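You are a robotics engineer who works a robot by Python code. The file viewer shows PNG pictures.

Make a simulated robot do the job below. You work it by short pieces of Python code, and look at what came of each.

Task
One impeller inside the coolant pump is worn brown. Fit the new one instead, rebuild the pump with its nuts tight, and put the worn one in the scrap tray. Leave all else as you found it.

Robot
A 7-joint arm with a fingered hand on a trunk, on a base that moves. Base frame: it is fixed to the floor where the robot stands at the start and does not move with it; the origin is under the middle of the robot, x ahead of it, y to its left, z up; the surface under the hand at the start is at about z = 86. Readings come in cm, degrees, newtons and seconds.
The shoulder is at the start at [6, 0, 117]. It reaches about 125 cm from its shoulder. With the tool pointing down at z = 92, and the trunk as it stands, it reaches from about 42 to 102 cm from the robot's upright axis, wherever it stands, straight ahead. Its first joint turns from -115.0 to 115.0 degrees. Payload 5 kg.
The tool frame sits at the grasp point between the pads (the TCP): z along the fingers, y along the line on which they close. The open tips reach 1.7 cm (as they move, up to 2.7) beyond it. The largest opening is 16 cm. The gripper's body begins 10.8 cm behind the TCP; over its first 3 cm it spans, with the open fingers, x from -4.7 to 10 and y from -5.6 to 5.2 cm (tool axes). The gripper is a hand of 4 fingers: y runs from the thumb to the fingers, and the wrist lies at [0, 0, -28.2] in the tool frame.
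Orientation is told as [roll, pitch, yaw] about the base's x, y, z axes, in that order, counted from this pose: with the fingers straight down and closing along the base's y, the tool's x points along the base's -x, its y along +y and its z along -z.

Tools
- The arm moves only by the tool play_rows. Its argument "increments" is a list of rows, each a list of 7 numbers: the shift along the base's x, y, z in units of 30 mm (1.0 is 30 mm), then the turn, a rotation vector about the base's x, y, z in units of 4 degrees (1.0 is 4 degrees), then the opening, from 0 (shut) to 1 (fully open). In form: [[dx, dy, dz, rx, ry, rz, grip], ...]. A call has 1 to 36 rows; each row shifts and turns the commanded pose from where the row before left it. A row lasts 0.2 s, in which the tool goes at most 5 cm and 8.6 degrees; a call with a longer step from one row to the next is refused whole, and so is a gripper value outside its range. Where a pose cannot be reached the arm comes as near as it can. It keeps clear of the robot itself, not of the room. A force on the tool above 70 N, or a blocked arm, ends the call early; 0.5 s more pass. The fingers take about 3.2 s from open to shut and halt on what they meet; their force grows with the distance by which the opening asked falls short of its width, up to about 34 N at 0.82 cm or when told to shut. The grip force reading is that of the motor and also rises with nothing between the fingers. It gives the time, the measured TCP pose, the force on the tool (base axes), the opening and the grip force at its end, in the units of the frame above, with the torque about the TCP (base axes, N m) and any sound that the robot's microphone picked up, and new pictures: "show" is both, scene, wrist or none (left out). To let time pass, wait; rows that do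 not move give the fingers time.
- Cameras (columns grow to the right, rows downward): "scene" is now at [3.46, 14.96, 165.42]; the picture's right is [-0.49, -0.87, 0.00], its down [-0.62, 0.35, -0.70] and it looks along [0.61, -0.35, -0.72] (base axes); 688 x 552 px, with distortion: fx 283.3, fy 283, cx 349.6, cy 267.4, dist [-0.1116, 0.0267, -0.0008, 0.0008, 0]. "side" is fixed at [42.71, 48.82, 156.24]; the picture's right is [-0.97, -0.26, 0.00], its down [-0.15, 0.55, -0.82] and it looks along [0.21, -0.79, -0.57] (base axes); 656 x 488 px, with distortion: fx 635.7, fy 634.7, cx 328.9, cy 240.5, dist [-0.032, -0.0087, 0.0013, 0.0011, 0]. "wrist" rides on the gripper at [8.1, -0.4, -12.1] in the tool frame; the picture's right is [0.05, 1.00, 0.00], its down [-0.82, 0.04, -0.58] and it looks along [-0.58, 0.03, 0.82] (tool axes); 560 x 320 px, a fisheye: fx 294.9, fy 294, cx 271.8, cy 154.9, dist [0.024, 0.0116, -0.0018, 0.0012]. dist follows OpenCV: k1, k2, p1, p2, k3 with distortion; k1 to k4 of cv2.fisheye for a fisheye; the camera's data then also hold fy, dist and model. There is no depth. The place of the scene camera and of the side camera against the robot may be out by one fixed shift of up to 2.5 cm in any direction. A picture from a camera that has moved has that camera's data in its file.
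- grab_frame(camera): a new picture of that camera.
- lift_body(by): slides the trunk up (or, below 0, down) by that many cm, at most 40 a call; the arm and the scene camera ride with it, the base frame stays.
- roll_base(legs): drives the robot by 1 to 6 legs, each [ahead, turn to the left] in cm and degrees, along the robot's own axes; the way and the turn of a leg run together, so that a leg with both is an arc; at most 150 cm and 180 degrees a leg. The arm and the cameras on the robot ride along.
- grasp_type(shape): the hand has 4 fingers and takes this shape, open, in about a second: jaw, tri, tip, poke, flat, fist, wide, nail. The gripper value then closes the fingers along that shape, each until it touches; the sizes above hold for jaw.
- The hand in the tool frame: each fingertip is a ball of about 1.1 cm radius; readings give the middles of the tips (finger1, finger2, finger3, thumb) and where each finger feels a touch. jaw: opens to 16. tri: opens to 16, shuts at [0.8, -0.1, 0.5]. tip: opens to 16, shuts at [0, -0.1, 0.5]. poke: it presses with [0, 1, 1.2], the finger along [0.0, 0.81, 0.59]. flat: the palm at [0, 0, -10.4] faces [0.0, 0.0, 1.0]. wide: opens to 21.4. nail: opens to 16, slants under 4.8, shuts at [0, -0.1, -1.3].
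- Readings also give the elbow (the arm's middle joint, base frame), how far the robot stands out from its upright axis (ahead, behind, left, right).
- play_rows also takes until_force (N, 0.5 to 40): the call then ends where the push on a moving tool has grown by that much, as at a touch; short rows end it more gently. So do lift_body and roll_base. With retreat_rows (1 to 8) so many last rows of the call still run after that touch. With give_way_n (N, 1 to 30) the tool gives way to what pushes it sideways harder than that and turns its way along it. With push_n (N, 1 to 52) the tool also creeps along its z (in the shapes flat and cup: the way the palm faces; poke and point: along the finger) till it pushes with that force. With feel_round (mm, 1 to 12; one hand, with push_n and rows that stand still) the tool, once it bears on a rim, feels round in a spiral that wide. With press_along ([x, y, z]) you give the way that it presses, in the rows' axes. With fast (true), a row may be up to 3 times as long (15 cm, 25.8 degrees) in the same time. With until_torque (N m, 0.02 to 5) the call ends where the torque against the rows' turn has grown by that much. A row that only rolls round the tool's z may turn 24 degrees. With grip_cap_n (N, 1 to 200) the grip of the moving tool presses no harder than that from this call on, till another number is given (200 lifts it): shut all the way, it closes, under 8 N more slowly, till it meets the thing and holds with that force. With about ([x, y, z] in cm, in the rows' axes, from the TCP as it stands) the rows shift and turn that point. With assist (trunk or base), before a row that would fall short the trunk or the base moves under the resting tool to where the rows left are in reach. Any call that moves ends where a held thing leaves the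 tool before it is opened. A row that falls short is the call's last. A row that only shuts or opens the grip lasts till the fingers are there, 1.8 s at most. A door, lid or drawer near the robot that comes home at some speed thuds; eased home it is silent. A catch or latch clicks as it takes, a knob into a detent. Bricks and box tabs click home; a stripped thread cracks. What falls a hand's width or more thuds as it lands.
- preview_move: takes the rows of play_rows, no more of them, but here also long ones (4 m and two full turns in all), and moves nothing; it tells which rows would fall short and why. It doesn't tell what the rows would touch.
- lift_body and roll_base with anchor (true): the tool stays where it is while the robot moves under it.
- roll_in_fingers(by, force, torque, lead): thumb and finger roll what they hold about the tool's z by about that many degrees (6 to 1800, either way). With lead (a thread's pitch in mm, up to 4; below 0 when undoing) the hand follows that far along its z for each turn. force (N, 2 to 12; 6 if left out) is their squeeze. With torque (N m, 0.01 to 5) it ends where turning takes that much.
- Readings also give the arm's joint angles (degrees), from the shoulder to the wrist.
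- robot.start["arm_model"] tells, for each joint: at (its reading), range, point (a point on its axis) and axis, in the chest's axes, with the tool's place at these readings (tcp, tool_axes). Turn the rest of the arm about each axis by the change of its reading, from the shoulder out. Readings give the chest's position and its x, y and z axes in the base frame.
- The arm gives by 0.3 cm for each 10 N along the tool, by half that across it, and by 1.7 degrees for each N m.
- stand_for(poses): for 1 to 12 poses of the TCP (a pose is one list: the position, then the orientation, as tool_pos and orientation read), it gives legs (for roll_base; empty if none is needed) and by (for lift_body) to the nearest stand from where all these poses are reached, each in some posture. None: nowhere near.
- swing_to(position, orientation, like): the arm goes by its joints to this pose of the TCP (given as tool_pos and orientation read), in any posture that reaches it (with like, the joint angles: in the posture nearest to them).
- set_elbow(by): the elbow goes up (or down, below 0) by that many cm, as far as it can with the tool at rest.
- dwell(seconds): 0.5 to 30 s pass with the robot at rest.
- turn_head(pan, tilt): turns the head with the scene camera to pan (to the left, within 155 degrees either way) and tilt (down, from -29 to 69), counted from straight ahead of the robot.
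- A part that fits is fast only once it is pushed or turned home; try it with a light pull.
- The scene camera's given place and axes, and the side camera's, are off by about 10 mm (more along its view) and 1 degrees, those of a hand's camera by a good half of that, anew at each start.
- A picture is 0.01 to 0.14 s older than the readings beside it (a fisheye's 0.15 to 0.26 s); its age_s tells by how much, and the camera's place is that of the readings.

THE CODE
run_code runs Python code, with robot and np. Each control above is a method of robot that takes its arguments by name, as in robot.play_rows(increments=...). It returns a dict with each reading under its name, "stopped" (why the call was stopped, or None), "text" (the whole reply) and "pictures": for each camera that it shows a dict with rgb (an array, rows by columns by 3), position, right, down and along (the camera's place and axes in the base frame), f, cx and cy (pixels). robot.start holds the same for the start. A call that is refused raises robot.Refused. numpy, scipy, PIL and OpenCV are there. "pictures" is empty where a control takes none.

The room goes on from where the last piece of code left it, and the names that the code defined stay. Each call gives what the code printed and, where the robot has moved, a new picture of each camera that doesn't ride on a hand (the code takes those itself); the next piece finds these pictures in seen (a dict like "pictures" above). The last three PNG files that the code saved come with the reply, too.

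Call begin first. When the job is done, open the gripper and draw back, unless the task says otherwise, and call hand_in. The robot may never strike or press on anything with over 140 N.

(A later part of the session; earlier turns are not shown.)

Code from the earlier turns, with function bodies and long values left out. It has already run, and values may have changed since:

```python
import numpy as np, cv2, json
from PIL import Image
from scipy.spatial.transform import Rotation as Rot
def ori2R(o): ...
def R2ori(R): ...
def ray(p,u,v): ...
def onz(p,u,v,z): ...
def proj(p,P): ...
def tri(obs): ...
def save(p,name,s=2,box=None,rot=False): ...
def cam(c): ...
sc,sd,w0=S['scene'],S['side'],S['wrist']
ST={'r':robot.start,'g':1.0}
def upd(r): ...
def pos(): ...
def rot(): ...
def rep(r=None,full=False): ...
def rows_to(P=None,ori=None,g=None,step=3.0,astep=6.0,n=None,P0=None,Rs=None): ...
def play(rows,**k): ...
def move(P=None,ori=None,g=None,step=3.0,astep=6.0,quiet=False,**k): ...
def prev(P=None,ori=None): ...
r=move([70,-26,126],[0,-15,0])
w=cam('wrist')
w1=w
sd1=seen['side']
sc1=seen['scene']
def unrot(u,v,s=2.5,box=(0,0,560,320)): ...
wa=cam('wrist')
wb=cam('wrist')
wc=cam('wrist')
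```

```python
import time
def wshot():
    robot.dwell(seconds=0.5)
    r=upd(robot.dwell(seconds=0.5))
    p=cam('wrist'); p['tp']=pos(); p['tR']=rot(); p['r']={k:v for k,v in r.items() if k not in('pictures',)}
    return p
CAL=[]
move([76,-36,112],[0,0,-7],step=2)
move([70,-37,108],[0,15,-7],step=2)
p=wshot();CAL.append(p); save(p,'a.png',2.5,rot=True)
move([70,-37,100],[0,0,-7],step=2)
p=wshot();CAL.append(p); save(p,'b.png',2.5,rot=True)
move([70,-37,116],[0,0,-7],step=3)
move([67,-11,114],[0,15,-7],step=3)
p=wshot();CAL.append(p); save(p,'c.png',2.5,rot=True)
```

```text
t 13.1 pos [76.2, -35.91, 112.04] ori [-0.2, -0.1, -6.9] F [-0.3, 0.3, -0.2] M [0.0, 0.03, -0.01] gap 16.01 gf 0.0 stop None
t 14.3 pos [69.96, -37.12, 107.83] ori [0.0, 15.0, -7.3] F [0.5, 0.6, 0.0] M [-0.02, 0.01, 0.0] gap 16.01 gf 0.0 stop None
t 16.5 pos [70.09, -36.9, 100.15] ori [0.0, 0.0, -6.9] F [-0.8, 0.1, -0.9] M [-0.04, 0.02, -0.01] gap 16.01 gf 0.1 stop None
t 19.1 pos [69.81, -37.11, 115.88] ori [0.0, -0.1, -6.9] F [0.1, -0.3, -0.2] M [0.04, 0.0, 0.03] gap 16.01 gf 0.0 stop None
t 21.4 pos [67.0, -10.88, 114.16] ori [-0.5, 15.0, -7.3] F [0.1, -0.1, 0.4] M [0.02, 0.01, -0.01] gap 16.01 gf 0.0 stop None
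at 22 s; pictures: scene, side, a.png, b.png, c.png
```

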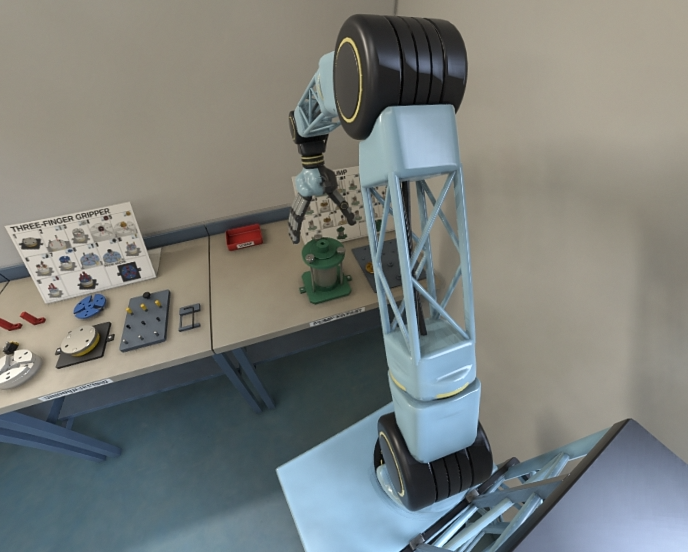

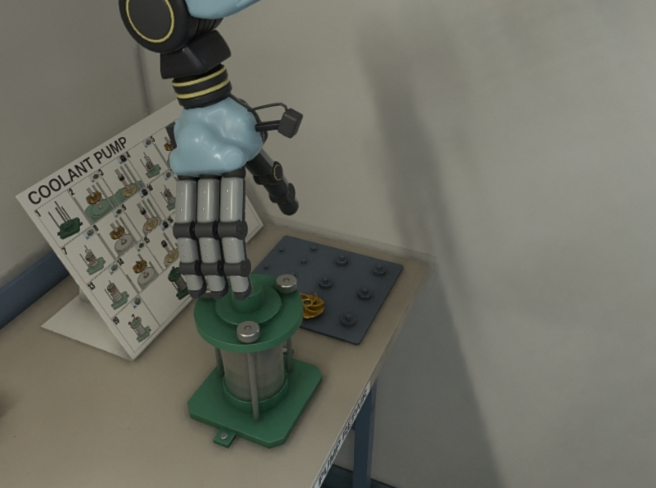

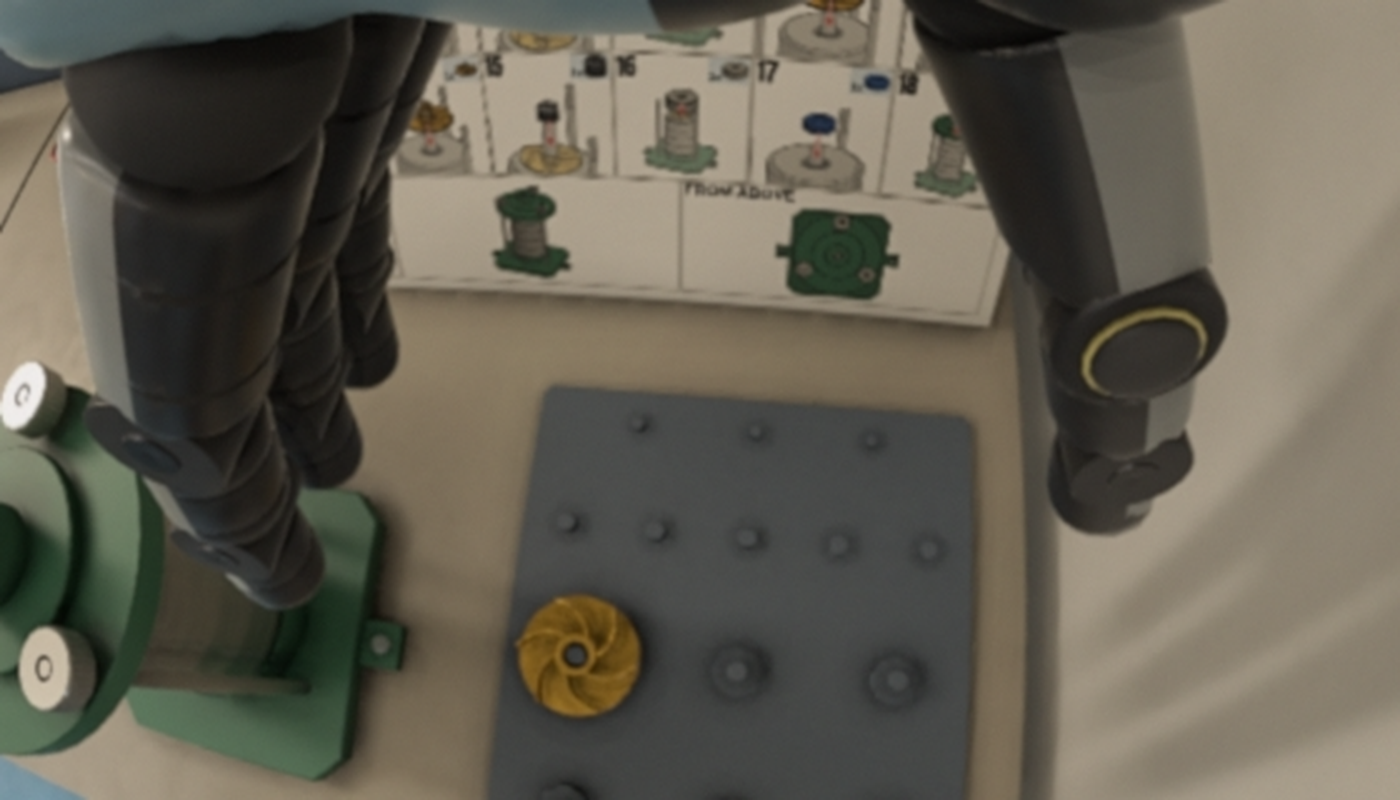

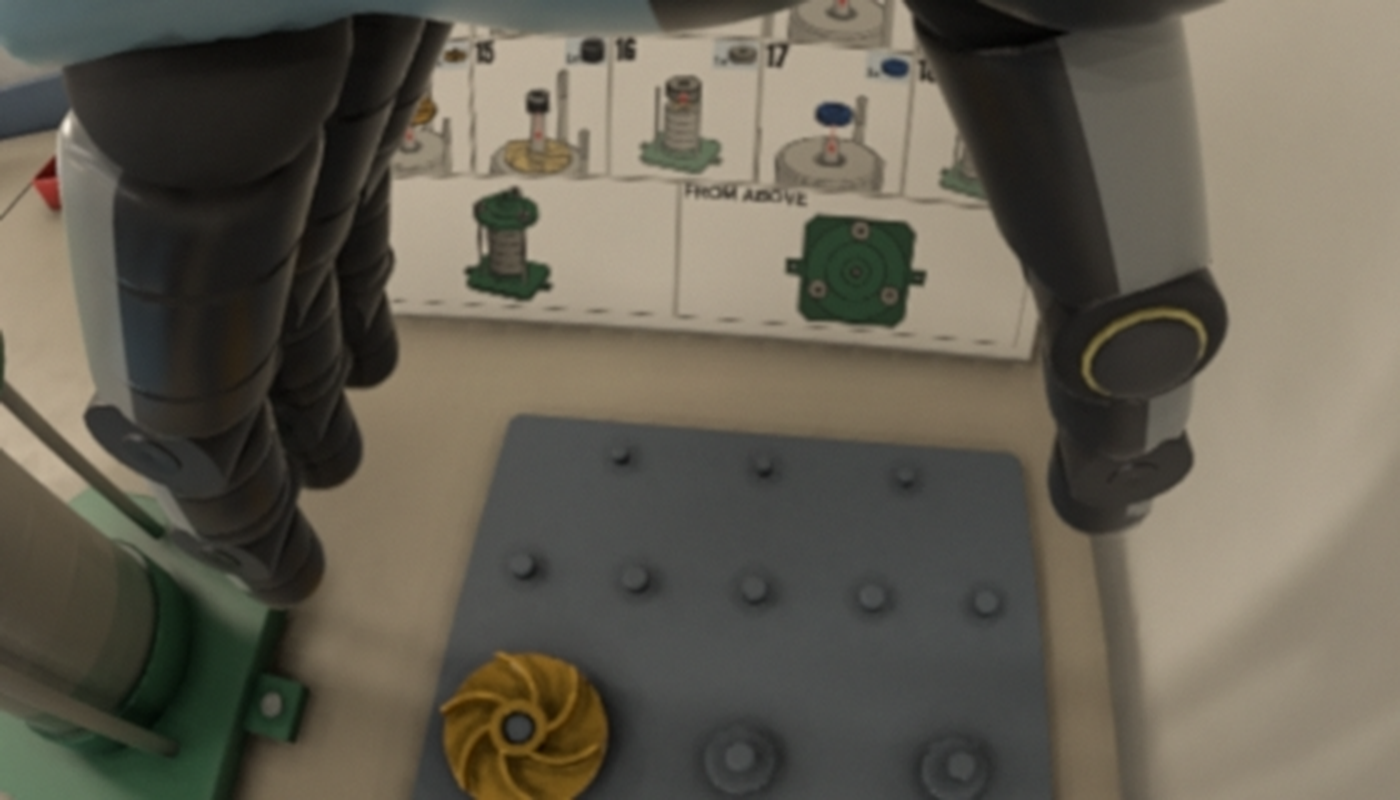

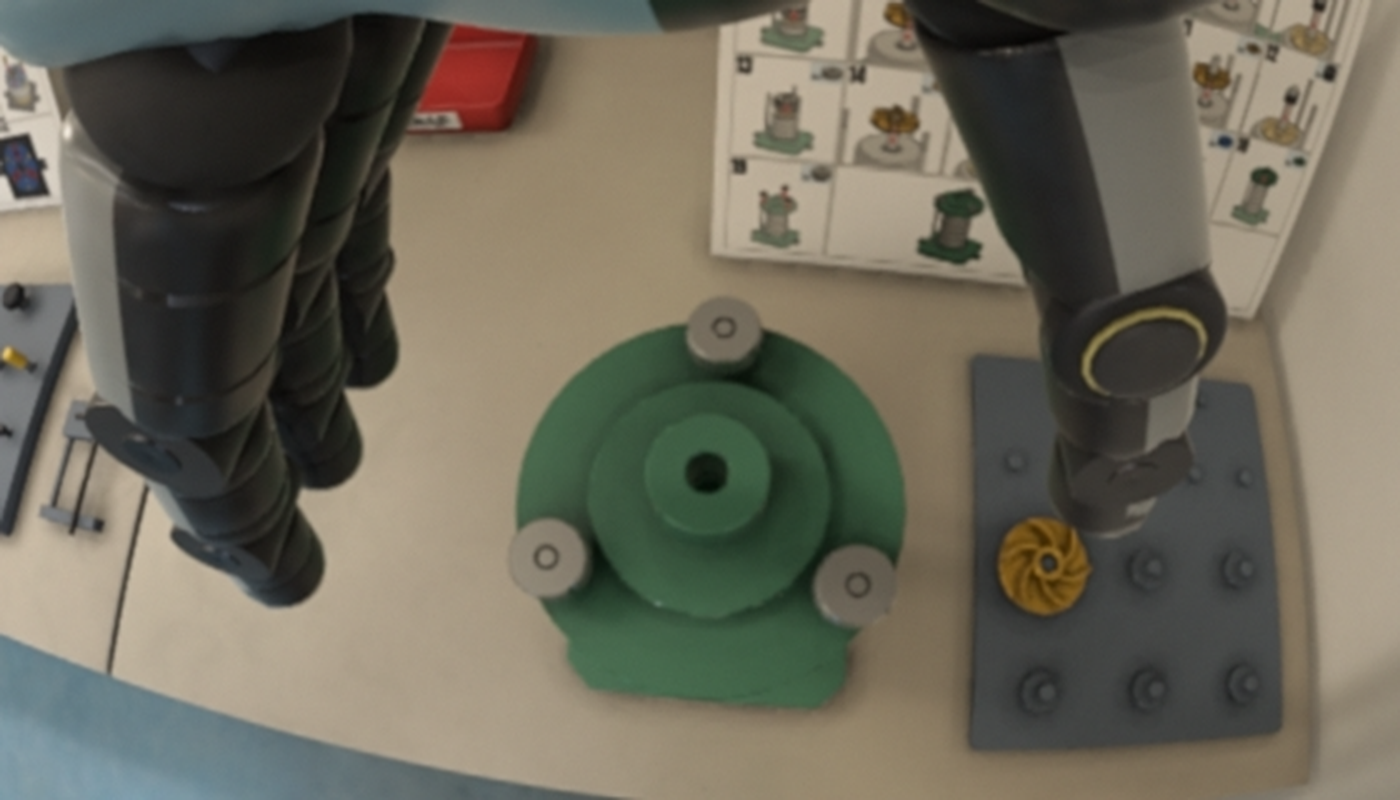

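```python
for P,o in [([72,-11,112],[0,0,-7]),([71,-8,112],[0,0,40]),([69,-7,112],[0,0,85]),([69,-11,118],[0,0,40]),([72,-13,112],[0,0,-45])]:
    r=move(P,o,astep=8); print(r['joint angles'],r.get("joints allow a turn about the tool's z of"))
    p=wshot();CAL.append(p)
def sheet(ps,name,s=1.25,cols=2,rot=True):
    ims=[Image.fromarray(p['rgb']).resize((int(p['rgb'].shape[1]*s),int(p['rgb'].shape[0]*s)),Image.LANCZOS) for p in ps]
    if rot: ims=[i.rotate(180) for i in ims]
    W,H=ims[0].size; n=len(ims); rws=(n+cols-1)//cols
    o=Image.new('RGB',(W*cols,H*rws))
    for i,im in enumerate(ims): o.paste(im,((i%cols)*W,(i//cols)*H))
    o.save(name)
sheet(CAL[3:],'a.png')
```

```text
t 23.2 pos [71.89, -11.01, 111.88] ori [0.3, 0.3, -7.1] F [0.4, -0.4, 0.0] M [0.01, 0.03, -0.03] gap 16.01 gf 0.1 stop None
[13.0, 25.6, 4.7, 95.5, -2.1, 59.3, -90.6] [310.0, -130.0]
t 25.8 pos [71.13, -8.11, 112.12] ori [0.0, -0.5, 40.5] F [0.6, 1.1, 0.3] M [-0.02, -0.02, -0.01] gap 16.01 gf 0.0 stop None
[19.0, 24.5, 15.3, 98.1, -7.0, 58.0, -131.8] [360.0, -80.0]
t 28.4 pos [68.91, -6.89, 112.01] ori [-0.4, 0.1, 85.2] F [0.5, -0.5, -0.3] M [0.04, 0.03, -0.01] gap 16.01 gf 0.0 stop None
[25.9, 23.3, 25.1, 101.8, -11.7, 57.1, -171.5] [360.0, -40.0]
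t 31.0 pos [68.8, -10.97, 118.01] ori [0.2, -0.1, 39.9] F [-0.3, -0.4, -0.2] M [-0.01, 0.02, 0.01] gap 16.01 gf 0.1 stop None
[23.2, 19.8, 16.5, 97.1, -5.9, 63.9, -134.7] [360.0, -40.0]
t 34.6 pos [72.04, -13.03, 111.94] ori [0.1, 0.2, -45.3] F [-0.9, 0.4, -1.0] M [0.02, -0.05, 0.0] gap 16.01 gf 0.1 stop None
[10.1, 25.7, -1.6, 95.1, 1.0, 59.3, -56.7] [280.0, -160.0]
at 36 s; pictures: scene, side, a.png
```

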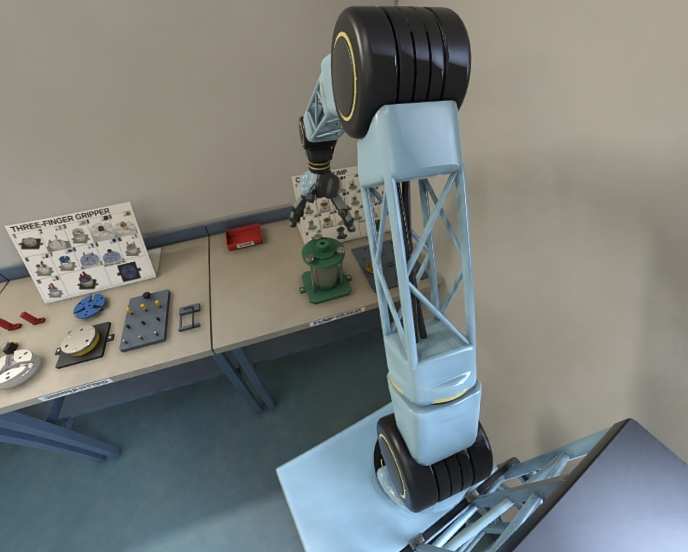

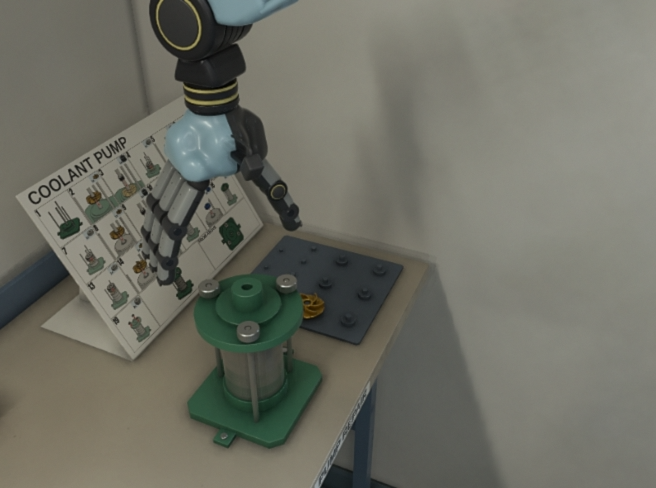

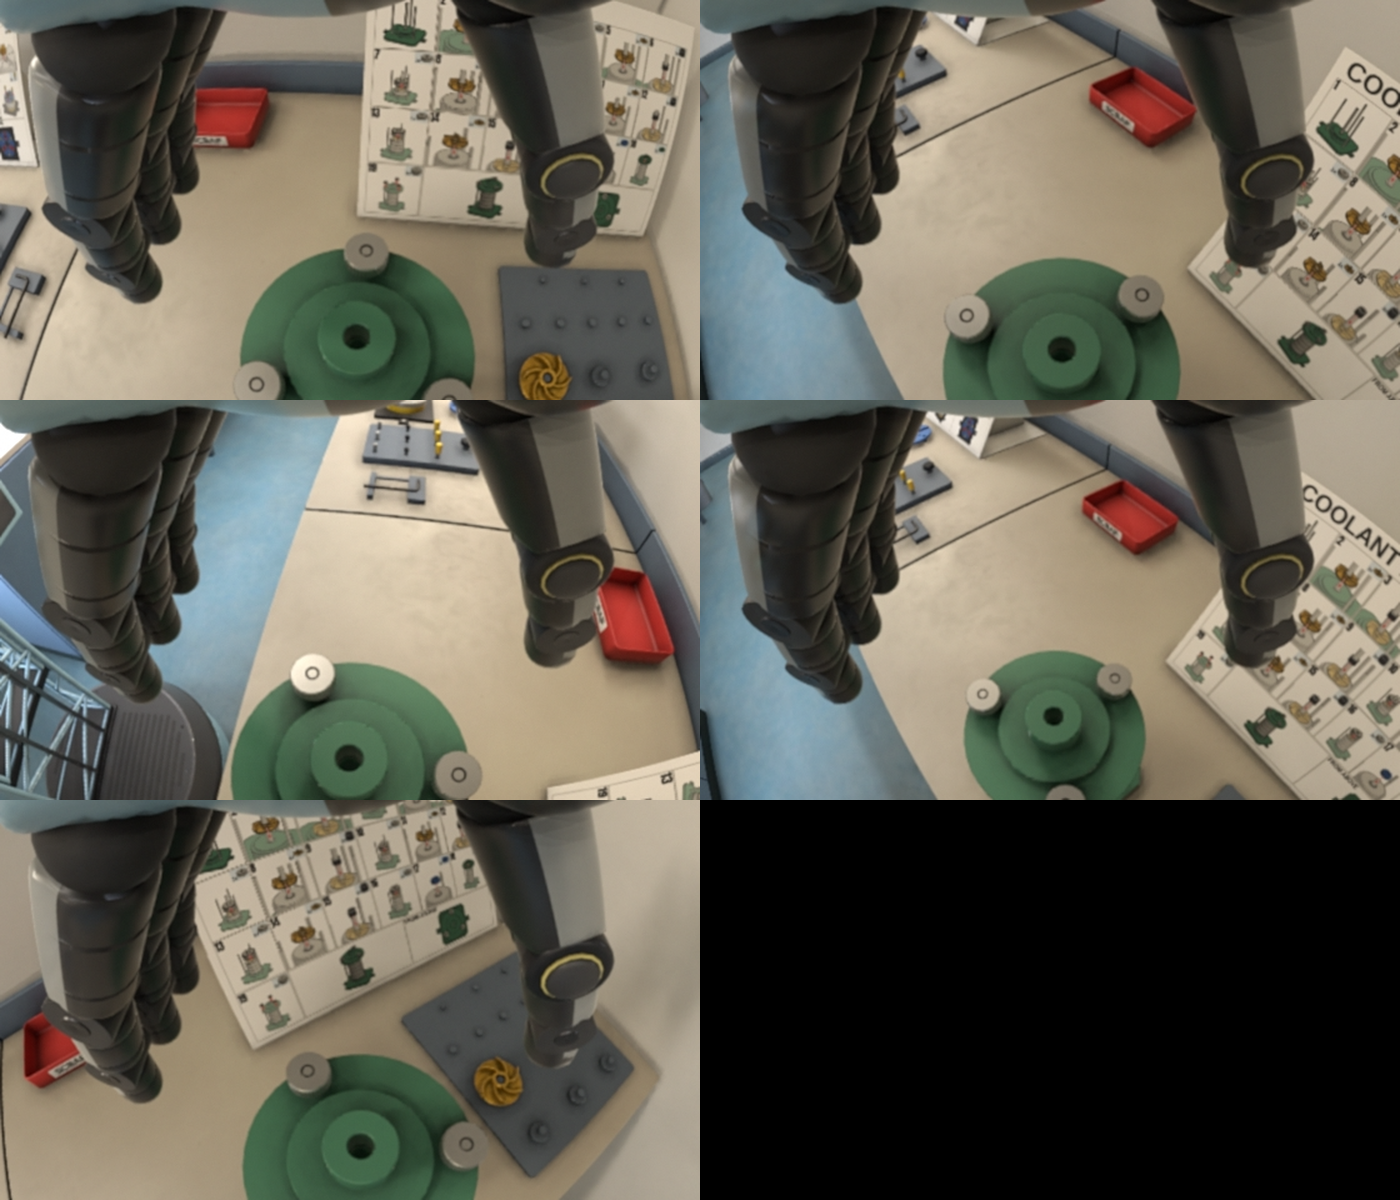

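```python
for P,o in [([69,-11,112],[0,0,-90]),([68,-10,113],[0,0,-135]),([67,-11,116],[0,0,-90]),([66,-11,111],[0,0,-7]),([66,-11,112],[15,0,-7]),([72,-11,110],[0,-15,-7])]:
    r=move(P,o,astep=8,quiet=True)
    p=wshot();CAL.append(p)
sheet(CAL[8:],'a.png')
for p in CAL:
    Rc=np.stack([p['right'],p['down'],p['along']],1)
    print(np.round(p['tR'].T@(p['position']-p['tp']),2), np.round(Rot.from_matrix(p['tR'].T@Rc).as_rotvec(degrees=True),2))
```

```text
[  8.16  -0.46 -12.07] [-28.21 -26.78  84.1 ]
[  8.16  -0.42 -12.  ] [-27.94 -26.87  83.98]
[  7.99  -0.39 -12.09] [-28.18 -26.7   84.08]
[  7.97  -0.35 -12.16] [-28.36 -26.74  83.88]
[  8.11  -0.52 -12.15] [-28.02 -26.67  84.05]
[  8.18  -0.4  -12.22] [-28.1  -26.55  84.1 ]
[  8.16  -0.44 -12.21] [-28.11 -26.79  84.07]
[  8.09  -0.46 -12.17] [-28.21 -26.68  83.93]
[  8.16  -0.47 -12.26] [-28.22 -26.72  84.03]
[  8.01  -0.52 -12.05] [-28.2  -26.72  84.02]
[  8.    -0.38 -12.22] [-28.15 -26.85  84.07]
[  8.09  -0.4  -12.12] [-27.95 -26.71  84.12]
[  8.24  -0.34 -11.99] [-28.16 -26.84  84.17]
[  8.23  -0.4  -11.99] [-28.27 -26.69  83.96]
at 51 s; pictures: scene, side, a.png
```

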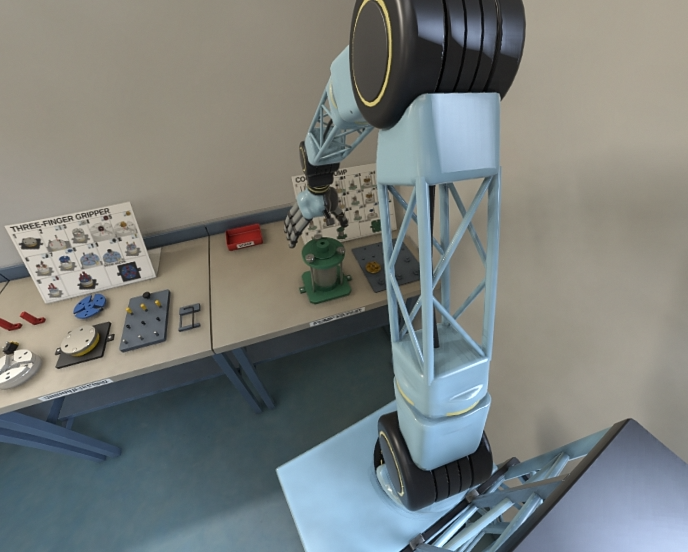

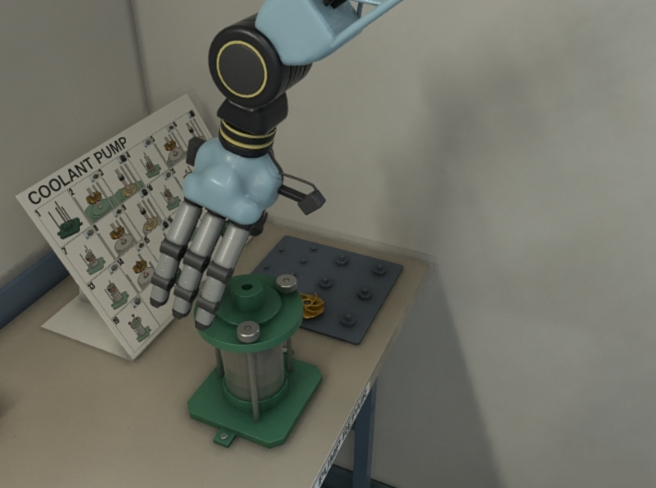

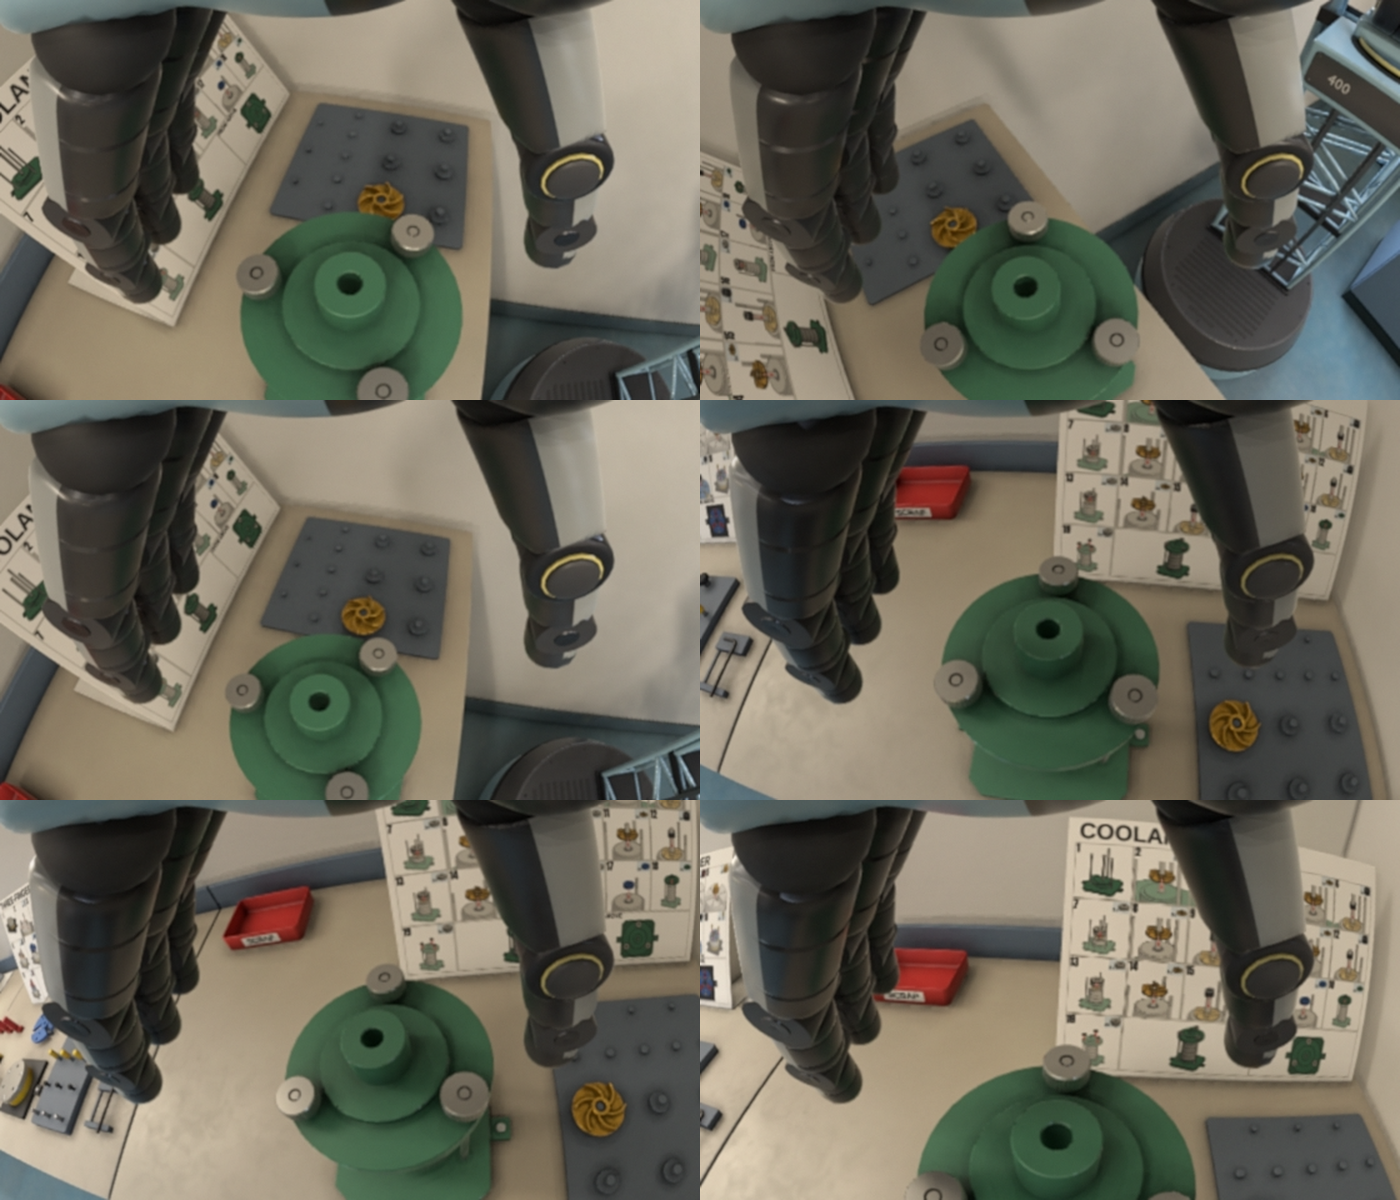

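```python
from scipy.optimize import least_squares, minimize
from scipy.ndimage import map_coordinates, gaussian_filter
def sh(u,v): return unrot(u%700,v%400,1.25)
RAW={3:dict(A=(366,250),B=(256,384),H=(356,336),I=(547,377),BL=(358,216),BR=(643,236)),
4:dict(A=(1142,295),B=(966,315),H=(1061,348),BL=(1187,269)),
5:dict(B=(312,673),A=(459,774),H=(349,757),BL=(547,788)),
6:dict(B=(982,693),A=(1114,678),H=(1053,716),BL=(1166,661)),
7:dict(A=(307,1071),C=(466,1144),H=(360,1146),I=(500,1080),BL=(254,1049)),
8:dict(A=(256,272),C=(413,231),B=(383,391),H=(349,283),I=(380,199),BL=(174,325),BR=(291,92)),
9:dict(A=(940,344),C=(1027,217),B=(1117,340),H=(1025,287),I=(953,226)),
10:dict(A=(242,690),C=(378,653),B=(346,792),H=(318,701),I=(362,613),BL=(173,730),BR=(281,507)),
11:dict(A=(1058,569),B=(955,680),C=(1135,696),H=(1048,628),I=(1237,723),BR=(1330,599)),
12:dict(A=(384,977),B=(294,1095),C=(465,1094),H=(371,1038),I=(601,1106)),
13:dict(A=(1067,1060),H=(1056,1136),BR=(1354,1081))}
OBS={i:{k:sh(*v) for k,v in d.items()} for i,d in RAW.items()}
for i,d in {0:dict(A=(23,394),C=(44,667),I=(576,655),BR=(990,325)),1:dict(I=(518,727),BR=(1032,360)),2:dict(A=(724,327),B=(546,556),C=(857,584),H=(706,471),I=(1049,563),BL=(711,255),BR=(1253,317))}.items():
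    OBS[i]={k:unrot(*v) for k,v in d.items()}
def camR(p):
    return Rot.from_matrix(np.stack([p['right'],p['down'],p['along']],1)).as_matrix()
Tn=np.mean([p['tR'].T@(p['position']-p['tp']) for p in CAL],0)
Rn=Rot.from_matrix([p['tR'].T@camR(p) for p in CAL]).mean().as_matrix()
Tn=np.array([8.11,-0.42,-12.11])
def toolpose(p):
    Rc=camR(p)@Rn.T; Rm=Rot.from_matrix([Rc,p['tR']]).mean().as_matrix()
    return 0.5*(p['tp']+p['position']-Rm@Tn),Rm
def mk(p,tp,tR,T,Rc):
    q=dict(p); R=tR@Rc; q['position']=tp+tR@T; q['right'],q['down'],q['along']=R[:,0],R[:,1],R[:,2]; q['tp2']=tp; q['tR2']=tR
    return q
def BA(CAL,OBS,sig={},sp=0.06,sr=0.08):
    names=sorted({k for d in OBS.values() for k in d}); idx=sorted(OBS)
    X0=[tri([(CAL[i],*OBS[i][k]) for i in idx if k in OBS[i]])[0] for k in names]
    TP={i:toolpose(CAL[i]) for i in idx}
    def cams(x):
        T=Tn+x[:3]; Rc=Rot.from_rotvec(x[3:6],degrees=True).as_matrix()@Rn
        d=x[6+3*len(names):].reshape(-1,6)
        return T,Rc,{i:mk(CAL[i],TP[i][0]+d[j,:3],Rot.from_rotvec(d[j,3:],degrees=True).as_matrix()@TP[i][1],T,Rc) for j,i in enumerate(idx)},d
    def f(x):
        T,Rc,C,d=cams(x); X=dict(zip(names,x[6:6+3*len(names)].reshape(-1,3))); out=[]
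        for i in idx:
            ks=list(OBS[i]); e=proj(C[i],[X[k] for k in ks])-np.array([OBS[i][k] for k in ks])
            out.append((e/np.array([sig.get(k,0.4) for k in ks])[:,None]).ravel())
        out+= [(d[:,:3]/sp).ravel(),(d[:,3:]/sr).ravel(),x[:3]/0.5,x[3:6]/0.6]
        return np.concatenate(out)
    s=least_squares(f,np.concatenate([np.zeros(6),np.ravel(X0),np.zeros(6*len(idx))]),loss='soft_l1',f_scale=2)
    cov=np.linalg.inv(s.jac.T@s.jac); sd_=np.sqrt(np.diag(cov))
    T,Rc,C,d=cams(s.x); X=dict(zip(names,s.x[6:6+3*len(names)].reshape(-1,3)))
    print('mount',s.x[:6].round(3),'sd',sd_[:6].round(3),'rms',np.sqrt(np.mean(s.fun**2)).round(2),'pose sd',d[:,:3].std(0).round(3),d[:,3:].std(0).round(3))
    for j,k in enumerate(names): print(k,X[k].round(2),sd_[6+3*j:9+3*j].round(2))
    return T,Rc,C,X
Tc,Rcc,CC,X=BA(CAL,OBS,{'BL':0.8,'BR':0.8,'I':0.7})
```

```text
mount [ 0.029 -0.561 -0.678  0.081 -0.394 -0.069] sd [0.059 0.041 0.157 0.078 0.123 0.139] rms 0.54 pose sd [0.038 0.051 0.035] [0.025 0.015 0.017]
A [ 74.9  -12.11 104.47] [0.03 0.03 0.16]
B [ 66.84  -5.51 104.48] [0.03 0.03 0.16]
BL [ 89.61 -12.48  86.51] [0.26 0.08 0.46]
BR [ 82.69 -53.79  86.66] [0.16 0.19 0.27]
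C [ 65.16 -15.8  104.4 ] [0.03 0.03 0.16]
H [ 68.97 -11.1  106.16] [0.03 0.03 0.16]
I [ 66.85 -30.54  87.98] [0.06 0.06 0.18]
at 51 s; pictures: none, as the robot has not moved
```

```python
def fix(p):
    tp,tR=toolpose(p); return mk(p,tp,tR,Tc,Rcc)
def shot():
    return fix(wshot())
def warp(p,c,half=5,res=60,yaw=0):
    # top view: up = +x, left = +y
    n=int(2*half*res); a=(np.arange(n)+0.5)/res-half
    U,V=np.meshgrid(a,a)
    P=np.stack([c[0]-V,c[1]-U,np.full_like(U,c[2])],-1).reshape(-1,3)
    uv=proj(p,P).reshape(n,n,2).astype(np.float32)
    return cv2.remap(p['rgb'],uv[...,0],uv[...,1],cv2.INTER_CUBIC)
def grid(im,c,half,res,stepg=1.0):
    im=im.copy(); n=im.shape[0]
    for k in np.arange(np.ceil((c[0]-half)/stepg),np.floor((c[0]+half)/stepg)+1):
        v=int(round((c[0]-k*stepg+half)*res-0.5)); cv2.line(im,(0,v),(12,v),(255,255,0),1); cv2.putText(im,'%g'%(k*stepg),(14,v+4),0,0.4,(255,255,0),1)
    for k in np.arange(np.ceil((c[1]-half)/stepg),np.floor((c[1]+half)/stepg)+1):
        u=int(round((c[1]-k*stepg+half)*res-0.5)); cv2.line(im,(u,0),(u,12),(255,255,0),1); cv2.putText(im,'%g'%(k*stepg),(u-12,26),0,0.4,(255,255,0),1)
    return im
def circ(c,r,n=72):
    t=np.linspace(0,2*np.pi,n,endpoint=False); return np.stack([c[0]+r*np.cos(t),c[1]+r*np.sin(t),np.full(n,c[2])],1)
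def overlay(p,circles,s=4,center=None,hw=(70,50),rot=True,dots=36):
    im=cv2.resize(p['rgb'],None,fx=s,fy=s,interpolation=cv2.INTER_CUBIC)
    cols=[(255,0,0),(0,255,255),(255,255,0),(255,0,255),(0,255,0),(255,255,255)]
    for j,(c,r) in enumerate(circles):
        for u,v in proj(p,circ(c,r,dots if r>0 else 1)):
            cv2.circle(im,(int(round((u+0.5)*s-0.5)),int(round((v+0.5)*s-0.5))),1,cols[j%6],-1)
    if center is not None:
        u,v=proj(p,center)[0]; 
        im=np.array(Image.fromarray(im).crop((int((u-hw[0])*s),int((v-hw[1])*s),int((u+hw[0])*s),int((v+hw[1])*s))))
    return im[::-1,::-1].copy() if rot else im
def tile(ims,name,cols=2):
    H=max(i.shape[0] for i in ims);W=max(i.shape[1] for i in ims); rws=(len(ims)+cols-1)//cols
    o=np.zeros((H*rws,W*cols,3),np.uint8)
    for i,im in enumerate(ims): o[(i//cols)*H:(i//cols)*H+im.shape[0],(i%cols)*W:(i%cols)*W+im.shape[1]]=im
    Image.fromarray(o).save(name)
PC=np.array([68.97,-11.13])
c=[*PC,104.45]
tile([grid(warp(CC[2],c,9,40),c,9,40),grid(warp(CC[11],c,9,40),c,9,40)],'a.png')
c=[69,-39,87.0]
tile([grid(warp(CC[0],c,14,28),c,14,28,2),grid(warp(CC[10],c,14,28),c,14,28,2)],'b.png')
tile([overlay(CC[12],[],5,[*PC,100],(140,100))],'c.png',1)
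```

```text
at 51 s; pictures: a.png, b.png, c.png
```

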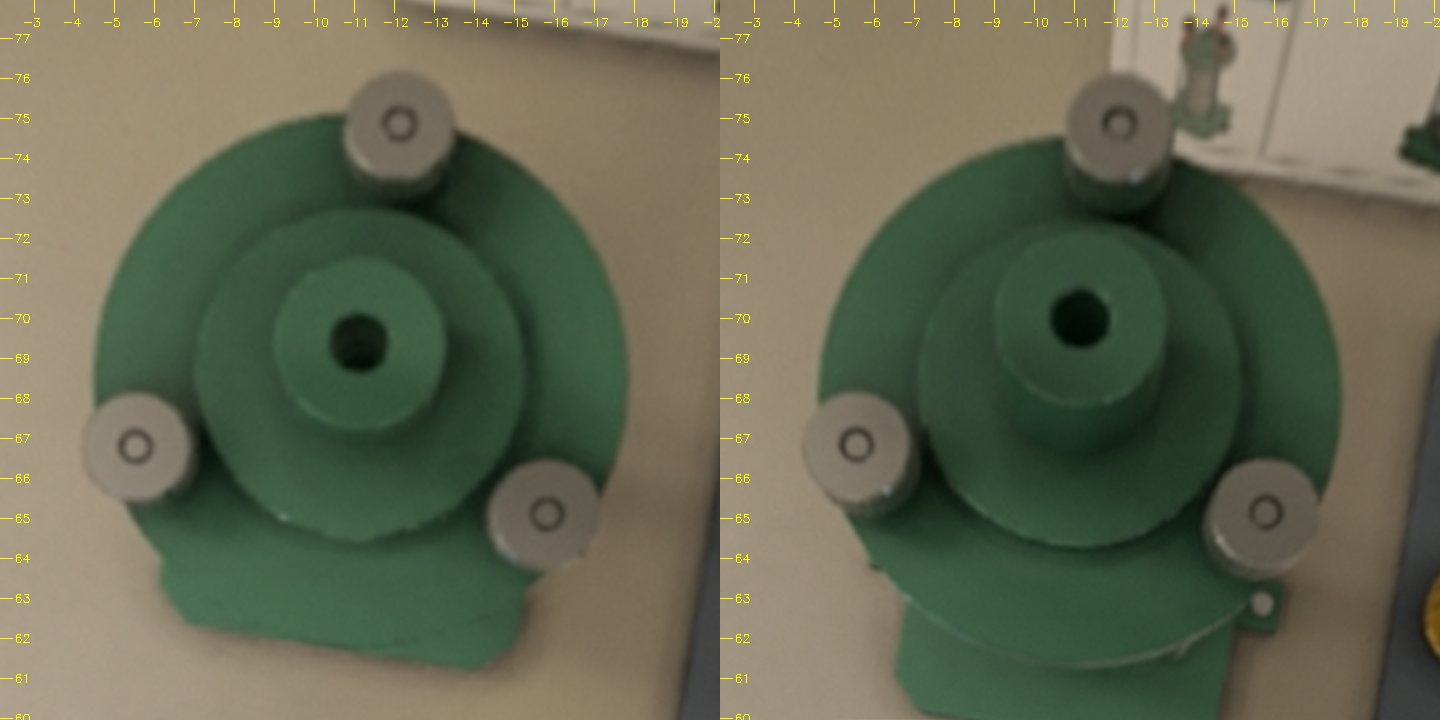

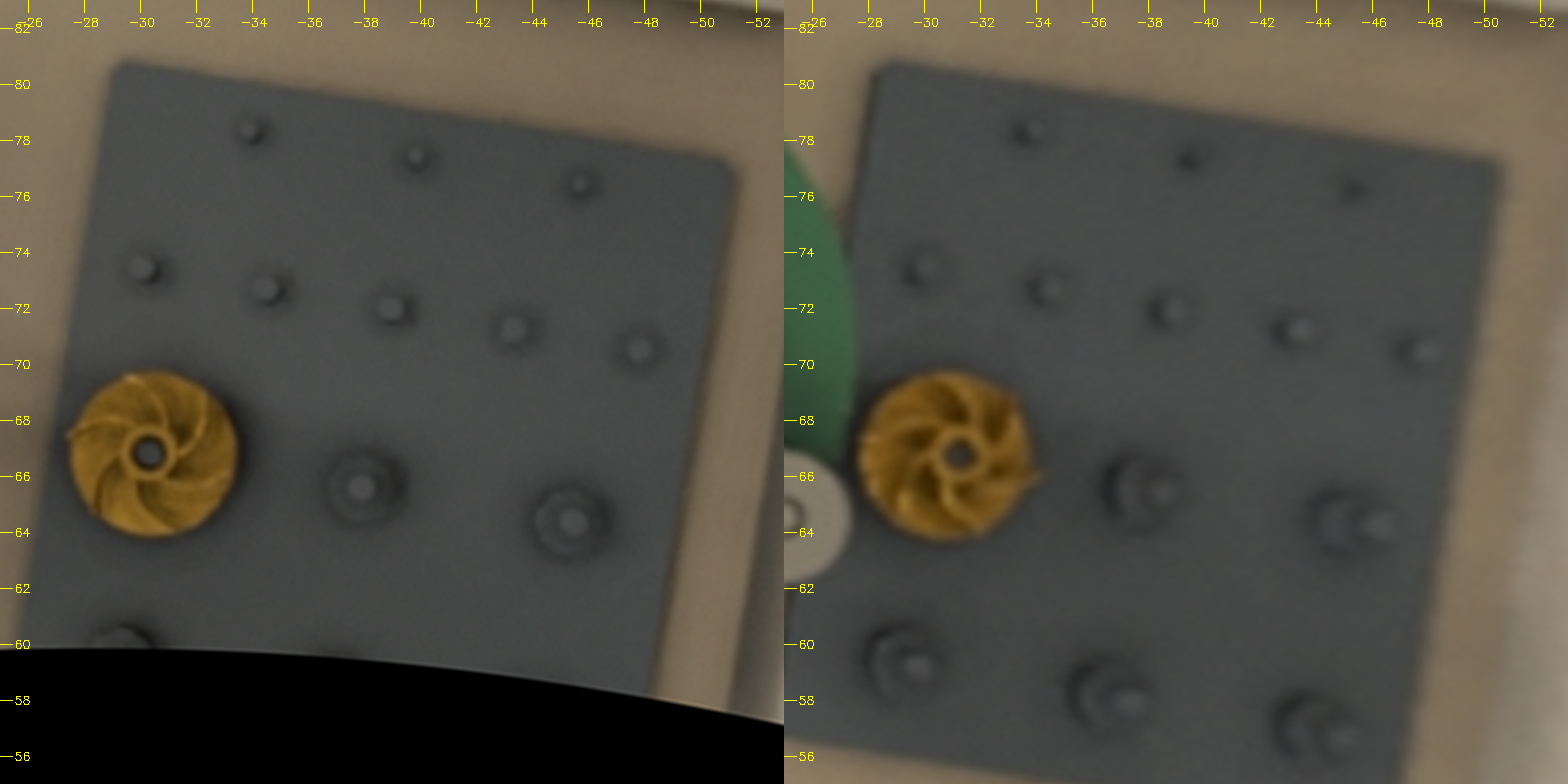

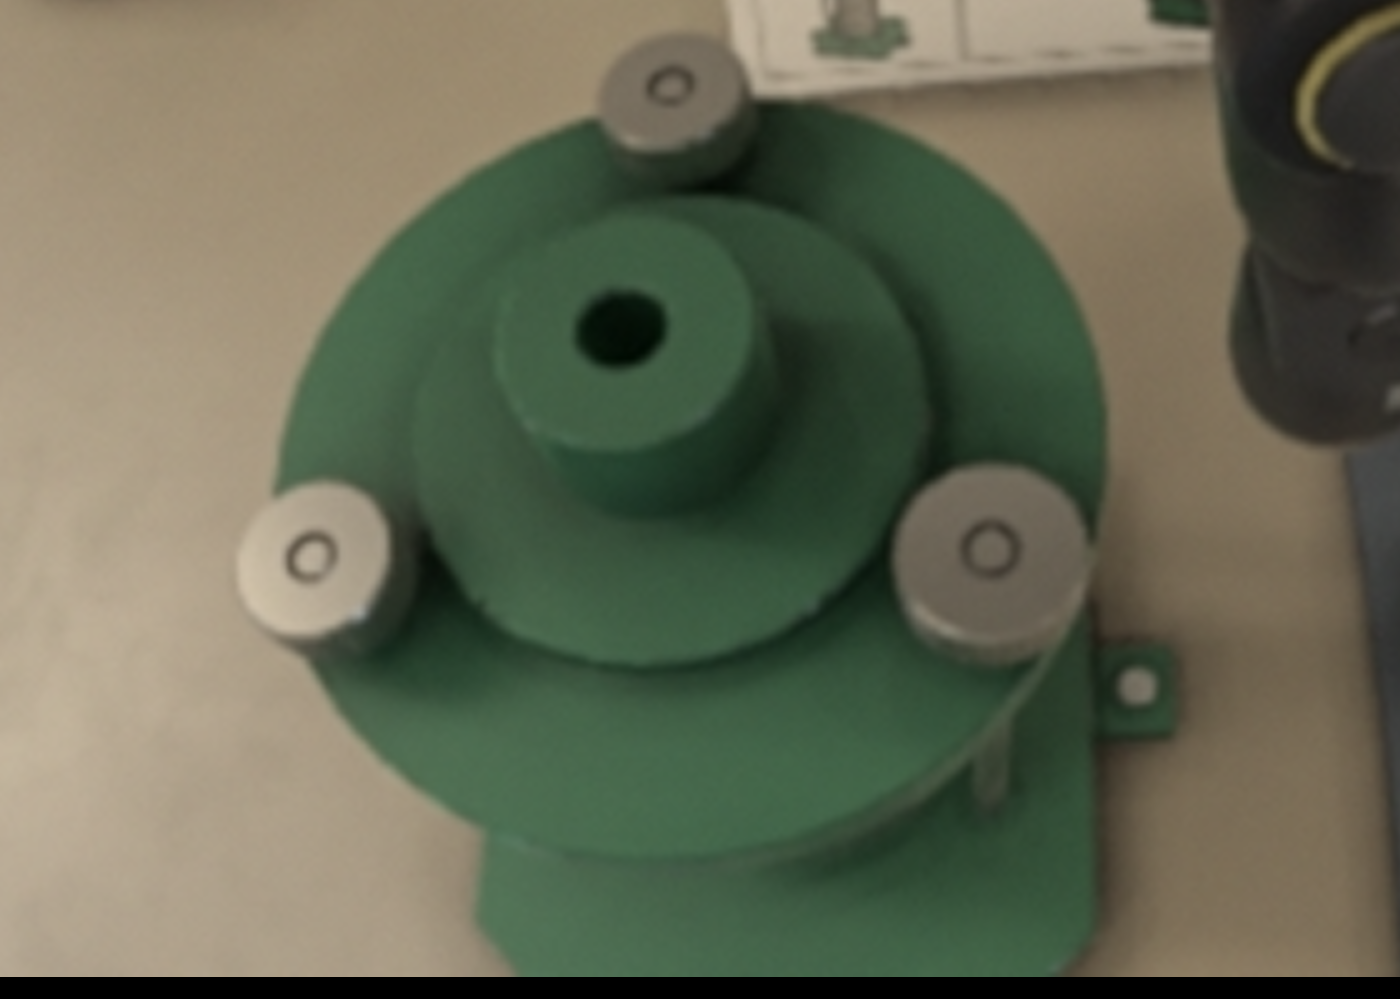

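```python
def edgefit(ps,c,r,free='xyzr',arc=None,srch=2.5,iters=4,n=72,verbose=True,minw=0):
    x=np.array([*c,r],float); fi=['xyzr'.index(k) for k in free]
    ims=[cv2.GaussianBlur(p['rgb'].astype(np.float32),(0,0),0.6) for p in ps]
    for it in range(iters):
        data=[]
        for j,(p,im) in enumerate(zip(ps,ims)):
            t=np.linspace(0,2*np.pi,n,endpoint=False)
            if arc is not None:
                # arc relative to the direction toward the camera, degrees
                a0=np.arctan2(p['position'][1]-x[1],p['position'][0]-x[0])
                t=a0+np.radians(np.concatenate([np.linspace(a,b,n//len(arc)) for a,b in arc]))
            pts=lambda x,t=t,dr=0: np.stack([x[0]+(x[3]+dr)*np.cos(t),x[1]+(x[3]+dr)*np.sin(t),np.full(len(t),x[2])],1)
            uv=proj(p,pts(x)); tg=proj(p,pts(x,t+0.01))-uv; nn=np.stack([tg[:,1],-tg[:,0]],1); nn/=np.linalg.norm(nn,axis=1)[:,None]
            s=np.arange(-srch,srch+.01,0.1)
            q=uv[:,None,:]+s[None,:,None]*nn[:,None,:]
            def smp(q): return np.stack([map_coordinates(im[...,k],[q[...,1],q[...,0]],order=3,mode='nearest',prefilter=False) for k in range(3)],-1)
            g=np.linalg.norm(smp(q+0.6*nn[:,None,:])-smp(q-0.6*nn[:,None,:]),axis=-1)
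            k=g.argmax(1); gm=g.max(1)
            ok=(k>0)&(k<len(s)-1)&(uv[:,0]>3)&(uv[:,0]<im.shape[1]-3)&(uv[:,1]>3)&(uv[:,1]<im.shape[0]-3)&(gm>minw)
            data.append((p,t[ok],(uv+s[k][:,None]*nn)[ok],nn[ok],np.minimum(gm[ok],15)/15))
        def f(y):
            z=x.copy(); z[fi]=y; out=[]
            for p,t,e,nn,w in data:
                if len(t)==0: continue
                uv=proj(p,np.stack([z[0]+z[3]*np.cos(t),z[1]+z[3]*np.sin(t),np.full(len(t),z[2])],1))
                out.append(((uv-e)*nn).sum(1)*w)
            return np.concatenate(out)
        s_=least_squares(f,x[fi],loss='cauchy',f_scale=0.35); x[fi]=s_.x
    if verbose: print('circle',x.round(3),'med',np.median(abs(s_.fun)).round(2),'n',len(s_.fun))
    return x
V=[CC[i] for i in range(2,14)]
for k in 'ABC':
    edgefit(V,X[k]-[0,0,0.15],1.37,arc=[(100,260)]); 
edgefit(V,X['H'],0.68); edgefit(V,X['H'],1.98)
edgefit(V,[*PC,103.8],4.2,srch=4)
edgefit(V,[*PC,103.2],7.0,arc=[(100,260)],srch=5)
edgefit([CC[i] for i in (0,1,2,7,10,11,12)],[66.85,-30.55,87.1],3.0)
def calib_fixed(p,pts,uvs):
    def mkc(x):
        q=dict(p); R=Rot.from_rotvec(x[3:6],degrees=True).as_matrix()@camR(p); q['position']=p['position']+x[:3]; q['right'],q['down'],q['along']=R.T; return q
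    s=least_squares(lambda x:np.concatenate([(proj(mkc(x),pts)-uvs).ravel()/0.5,x[:3]/1.5,x[3:]/1.0]),np.zeros(6))
    print(s.x.round(2),s.fun.round(1)); return mkc(s.x)
z5=lambda u,v:(180+u/5-0.5,220+v/5-0.5)
z4=lambda u,v:(u/4-0.5,80+v/4-0.5)
SD=calib_fixed(sd1,np.array([X[k] for k in ['A','B','C','H','I','BL','BR']]),np.array([z5(143,326),z5(340,541),z5(532,301),z5(336,334),z5(635,410),z4(533,1117),z4(1052,577)]))
def side(p=None):
    p=p or cam('side'); q=dict(SD); q['rgb']=p['rgb']; return q
move([66,5,116],[0,0,-9],quiet=True)
r=upd(robot.grasp_type(shape='tip')); print(r['text'])
r=play([[0,0,0,0,0,0,0.25]]*3); r=play([[0,0,0,0,0,0,0.25]]*5); print(r['fingertips'],r['finger_gap'])
p=shot(); save(p,'a.png',2,rot=True)
```

```text
circle [ 74.89  -12.129 104.315   1.382] med 0.2 n 856
circle [ 66.802  -5.5   104.405   1.352] med 0.31 n 757
circle [ 65.14  -15.77  104.414   1.369] med 0.2 n 626
circle [ 68.949 -11.114 106.078   0.68 ] med 0.2 n 864
circle [ 68.935 -11.112 106.057   1.994] med 0.29 n 847
circle [ 68.957 -11.132 103.349   4.279] med 0.25 n 723
circle [ 68.956 -11.15  102.691   7.149] med 0.2 n 799
circle [ 66.777 -30.553  87.309   2.933] med 0.3 n 479
[ 0.48 -0.68  1.2  -0.08  0.16 -0.89] [-0.3 -0.3  0.6 -0.5  0.4 -0.  -0.8 -0.1 -0.8  1.7  0.6  0.4  0.4 -1.2
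  0.3 -0.5  0.8 -0.1  0.2 -0.9]
clock: 53.8
tool_pos: [66.04, 4.92, 116.06]
orientation: [0.1, 0.1, -9.1]
wrist_force: [-1.2, 0.2, 0.4]
moment: [-0.03, 0.04, 0.01]
finger_gap: 16.01
grip_force: 0.1
shape: tip
fingertips: [[3.09, 12.27, -1.31], [0.02, 8.95, 0.59], [-3.0, 12.29, -1.35], [-0.03, -9.34, 0.37]]
joint angles: [0.8, 16.6, 6.8, 103.7, -2.2, 60.0, -74.2]
elbow: [24.35, 0.23, 163.75]
trunk travel left (down, up): [-52.5, 46.5]
robot x, y, heading: [-0.04, 0.14, -0.0]
stands out: [72.2, 31.0, 35.0, 35.0]
chest position: [0.03, -0.1, 116.83]
chest axes: [[1.0, 0.0, -0.0001], [0.0, 1.0, -0.0001], [0.0001, 0.0001, 1.0]]
head pan, tilt: [-29.6, 45.7]
[[3.07, 12.45, -1.45], [0.01, 3.0, 0.56], [-3.07, 12.48, -1.52], [0.0, -3.26, 0.42]] 4.11
at 59 s; pictures: scene, side, a.png
```

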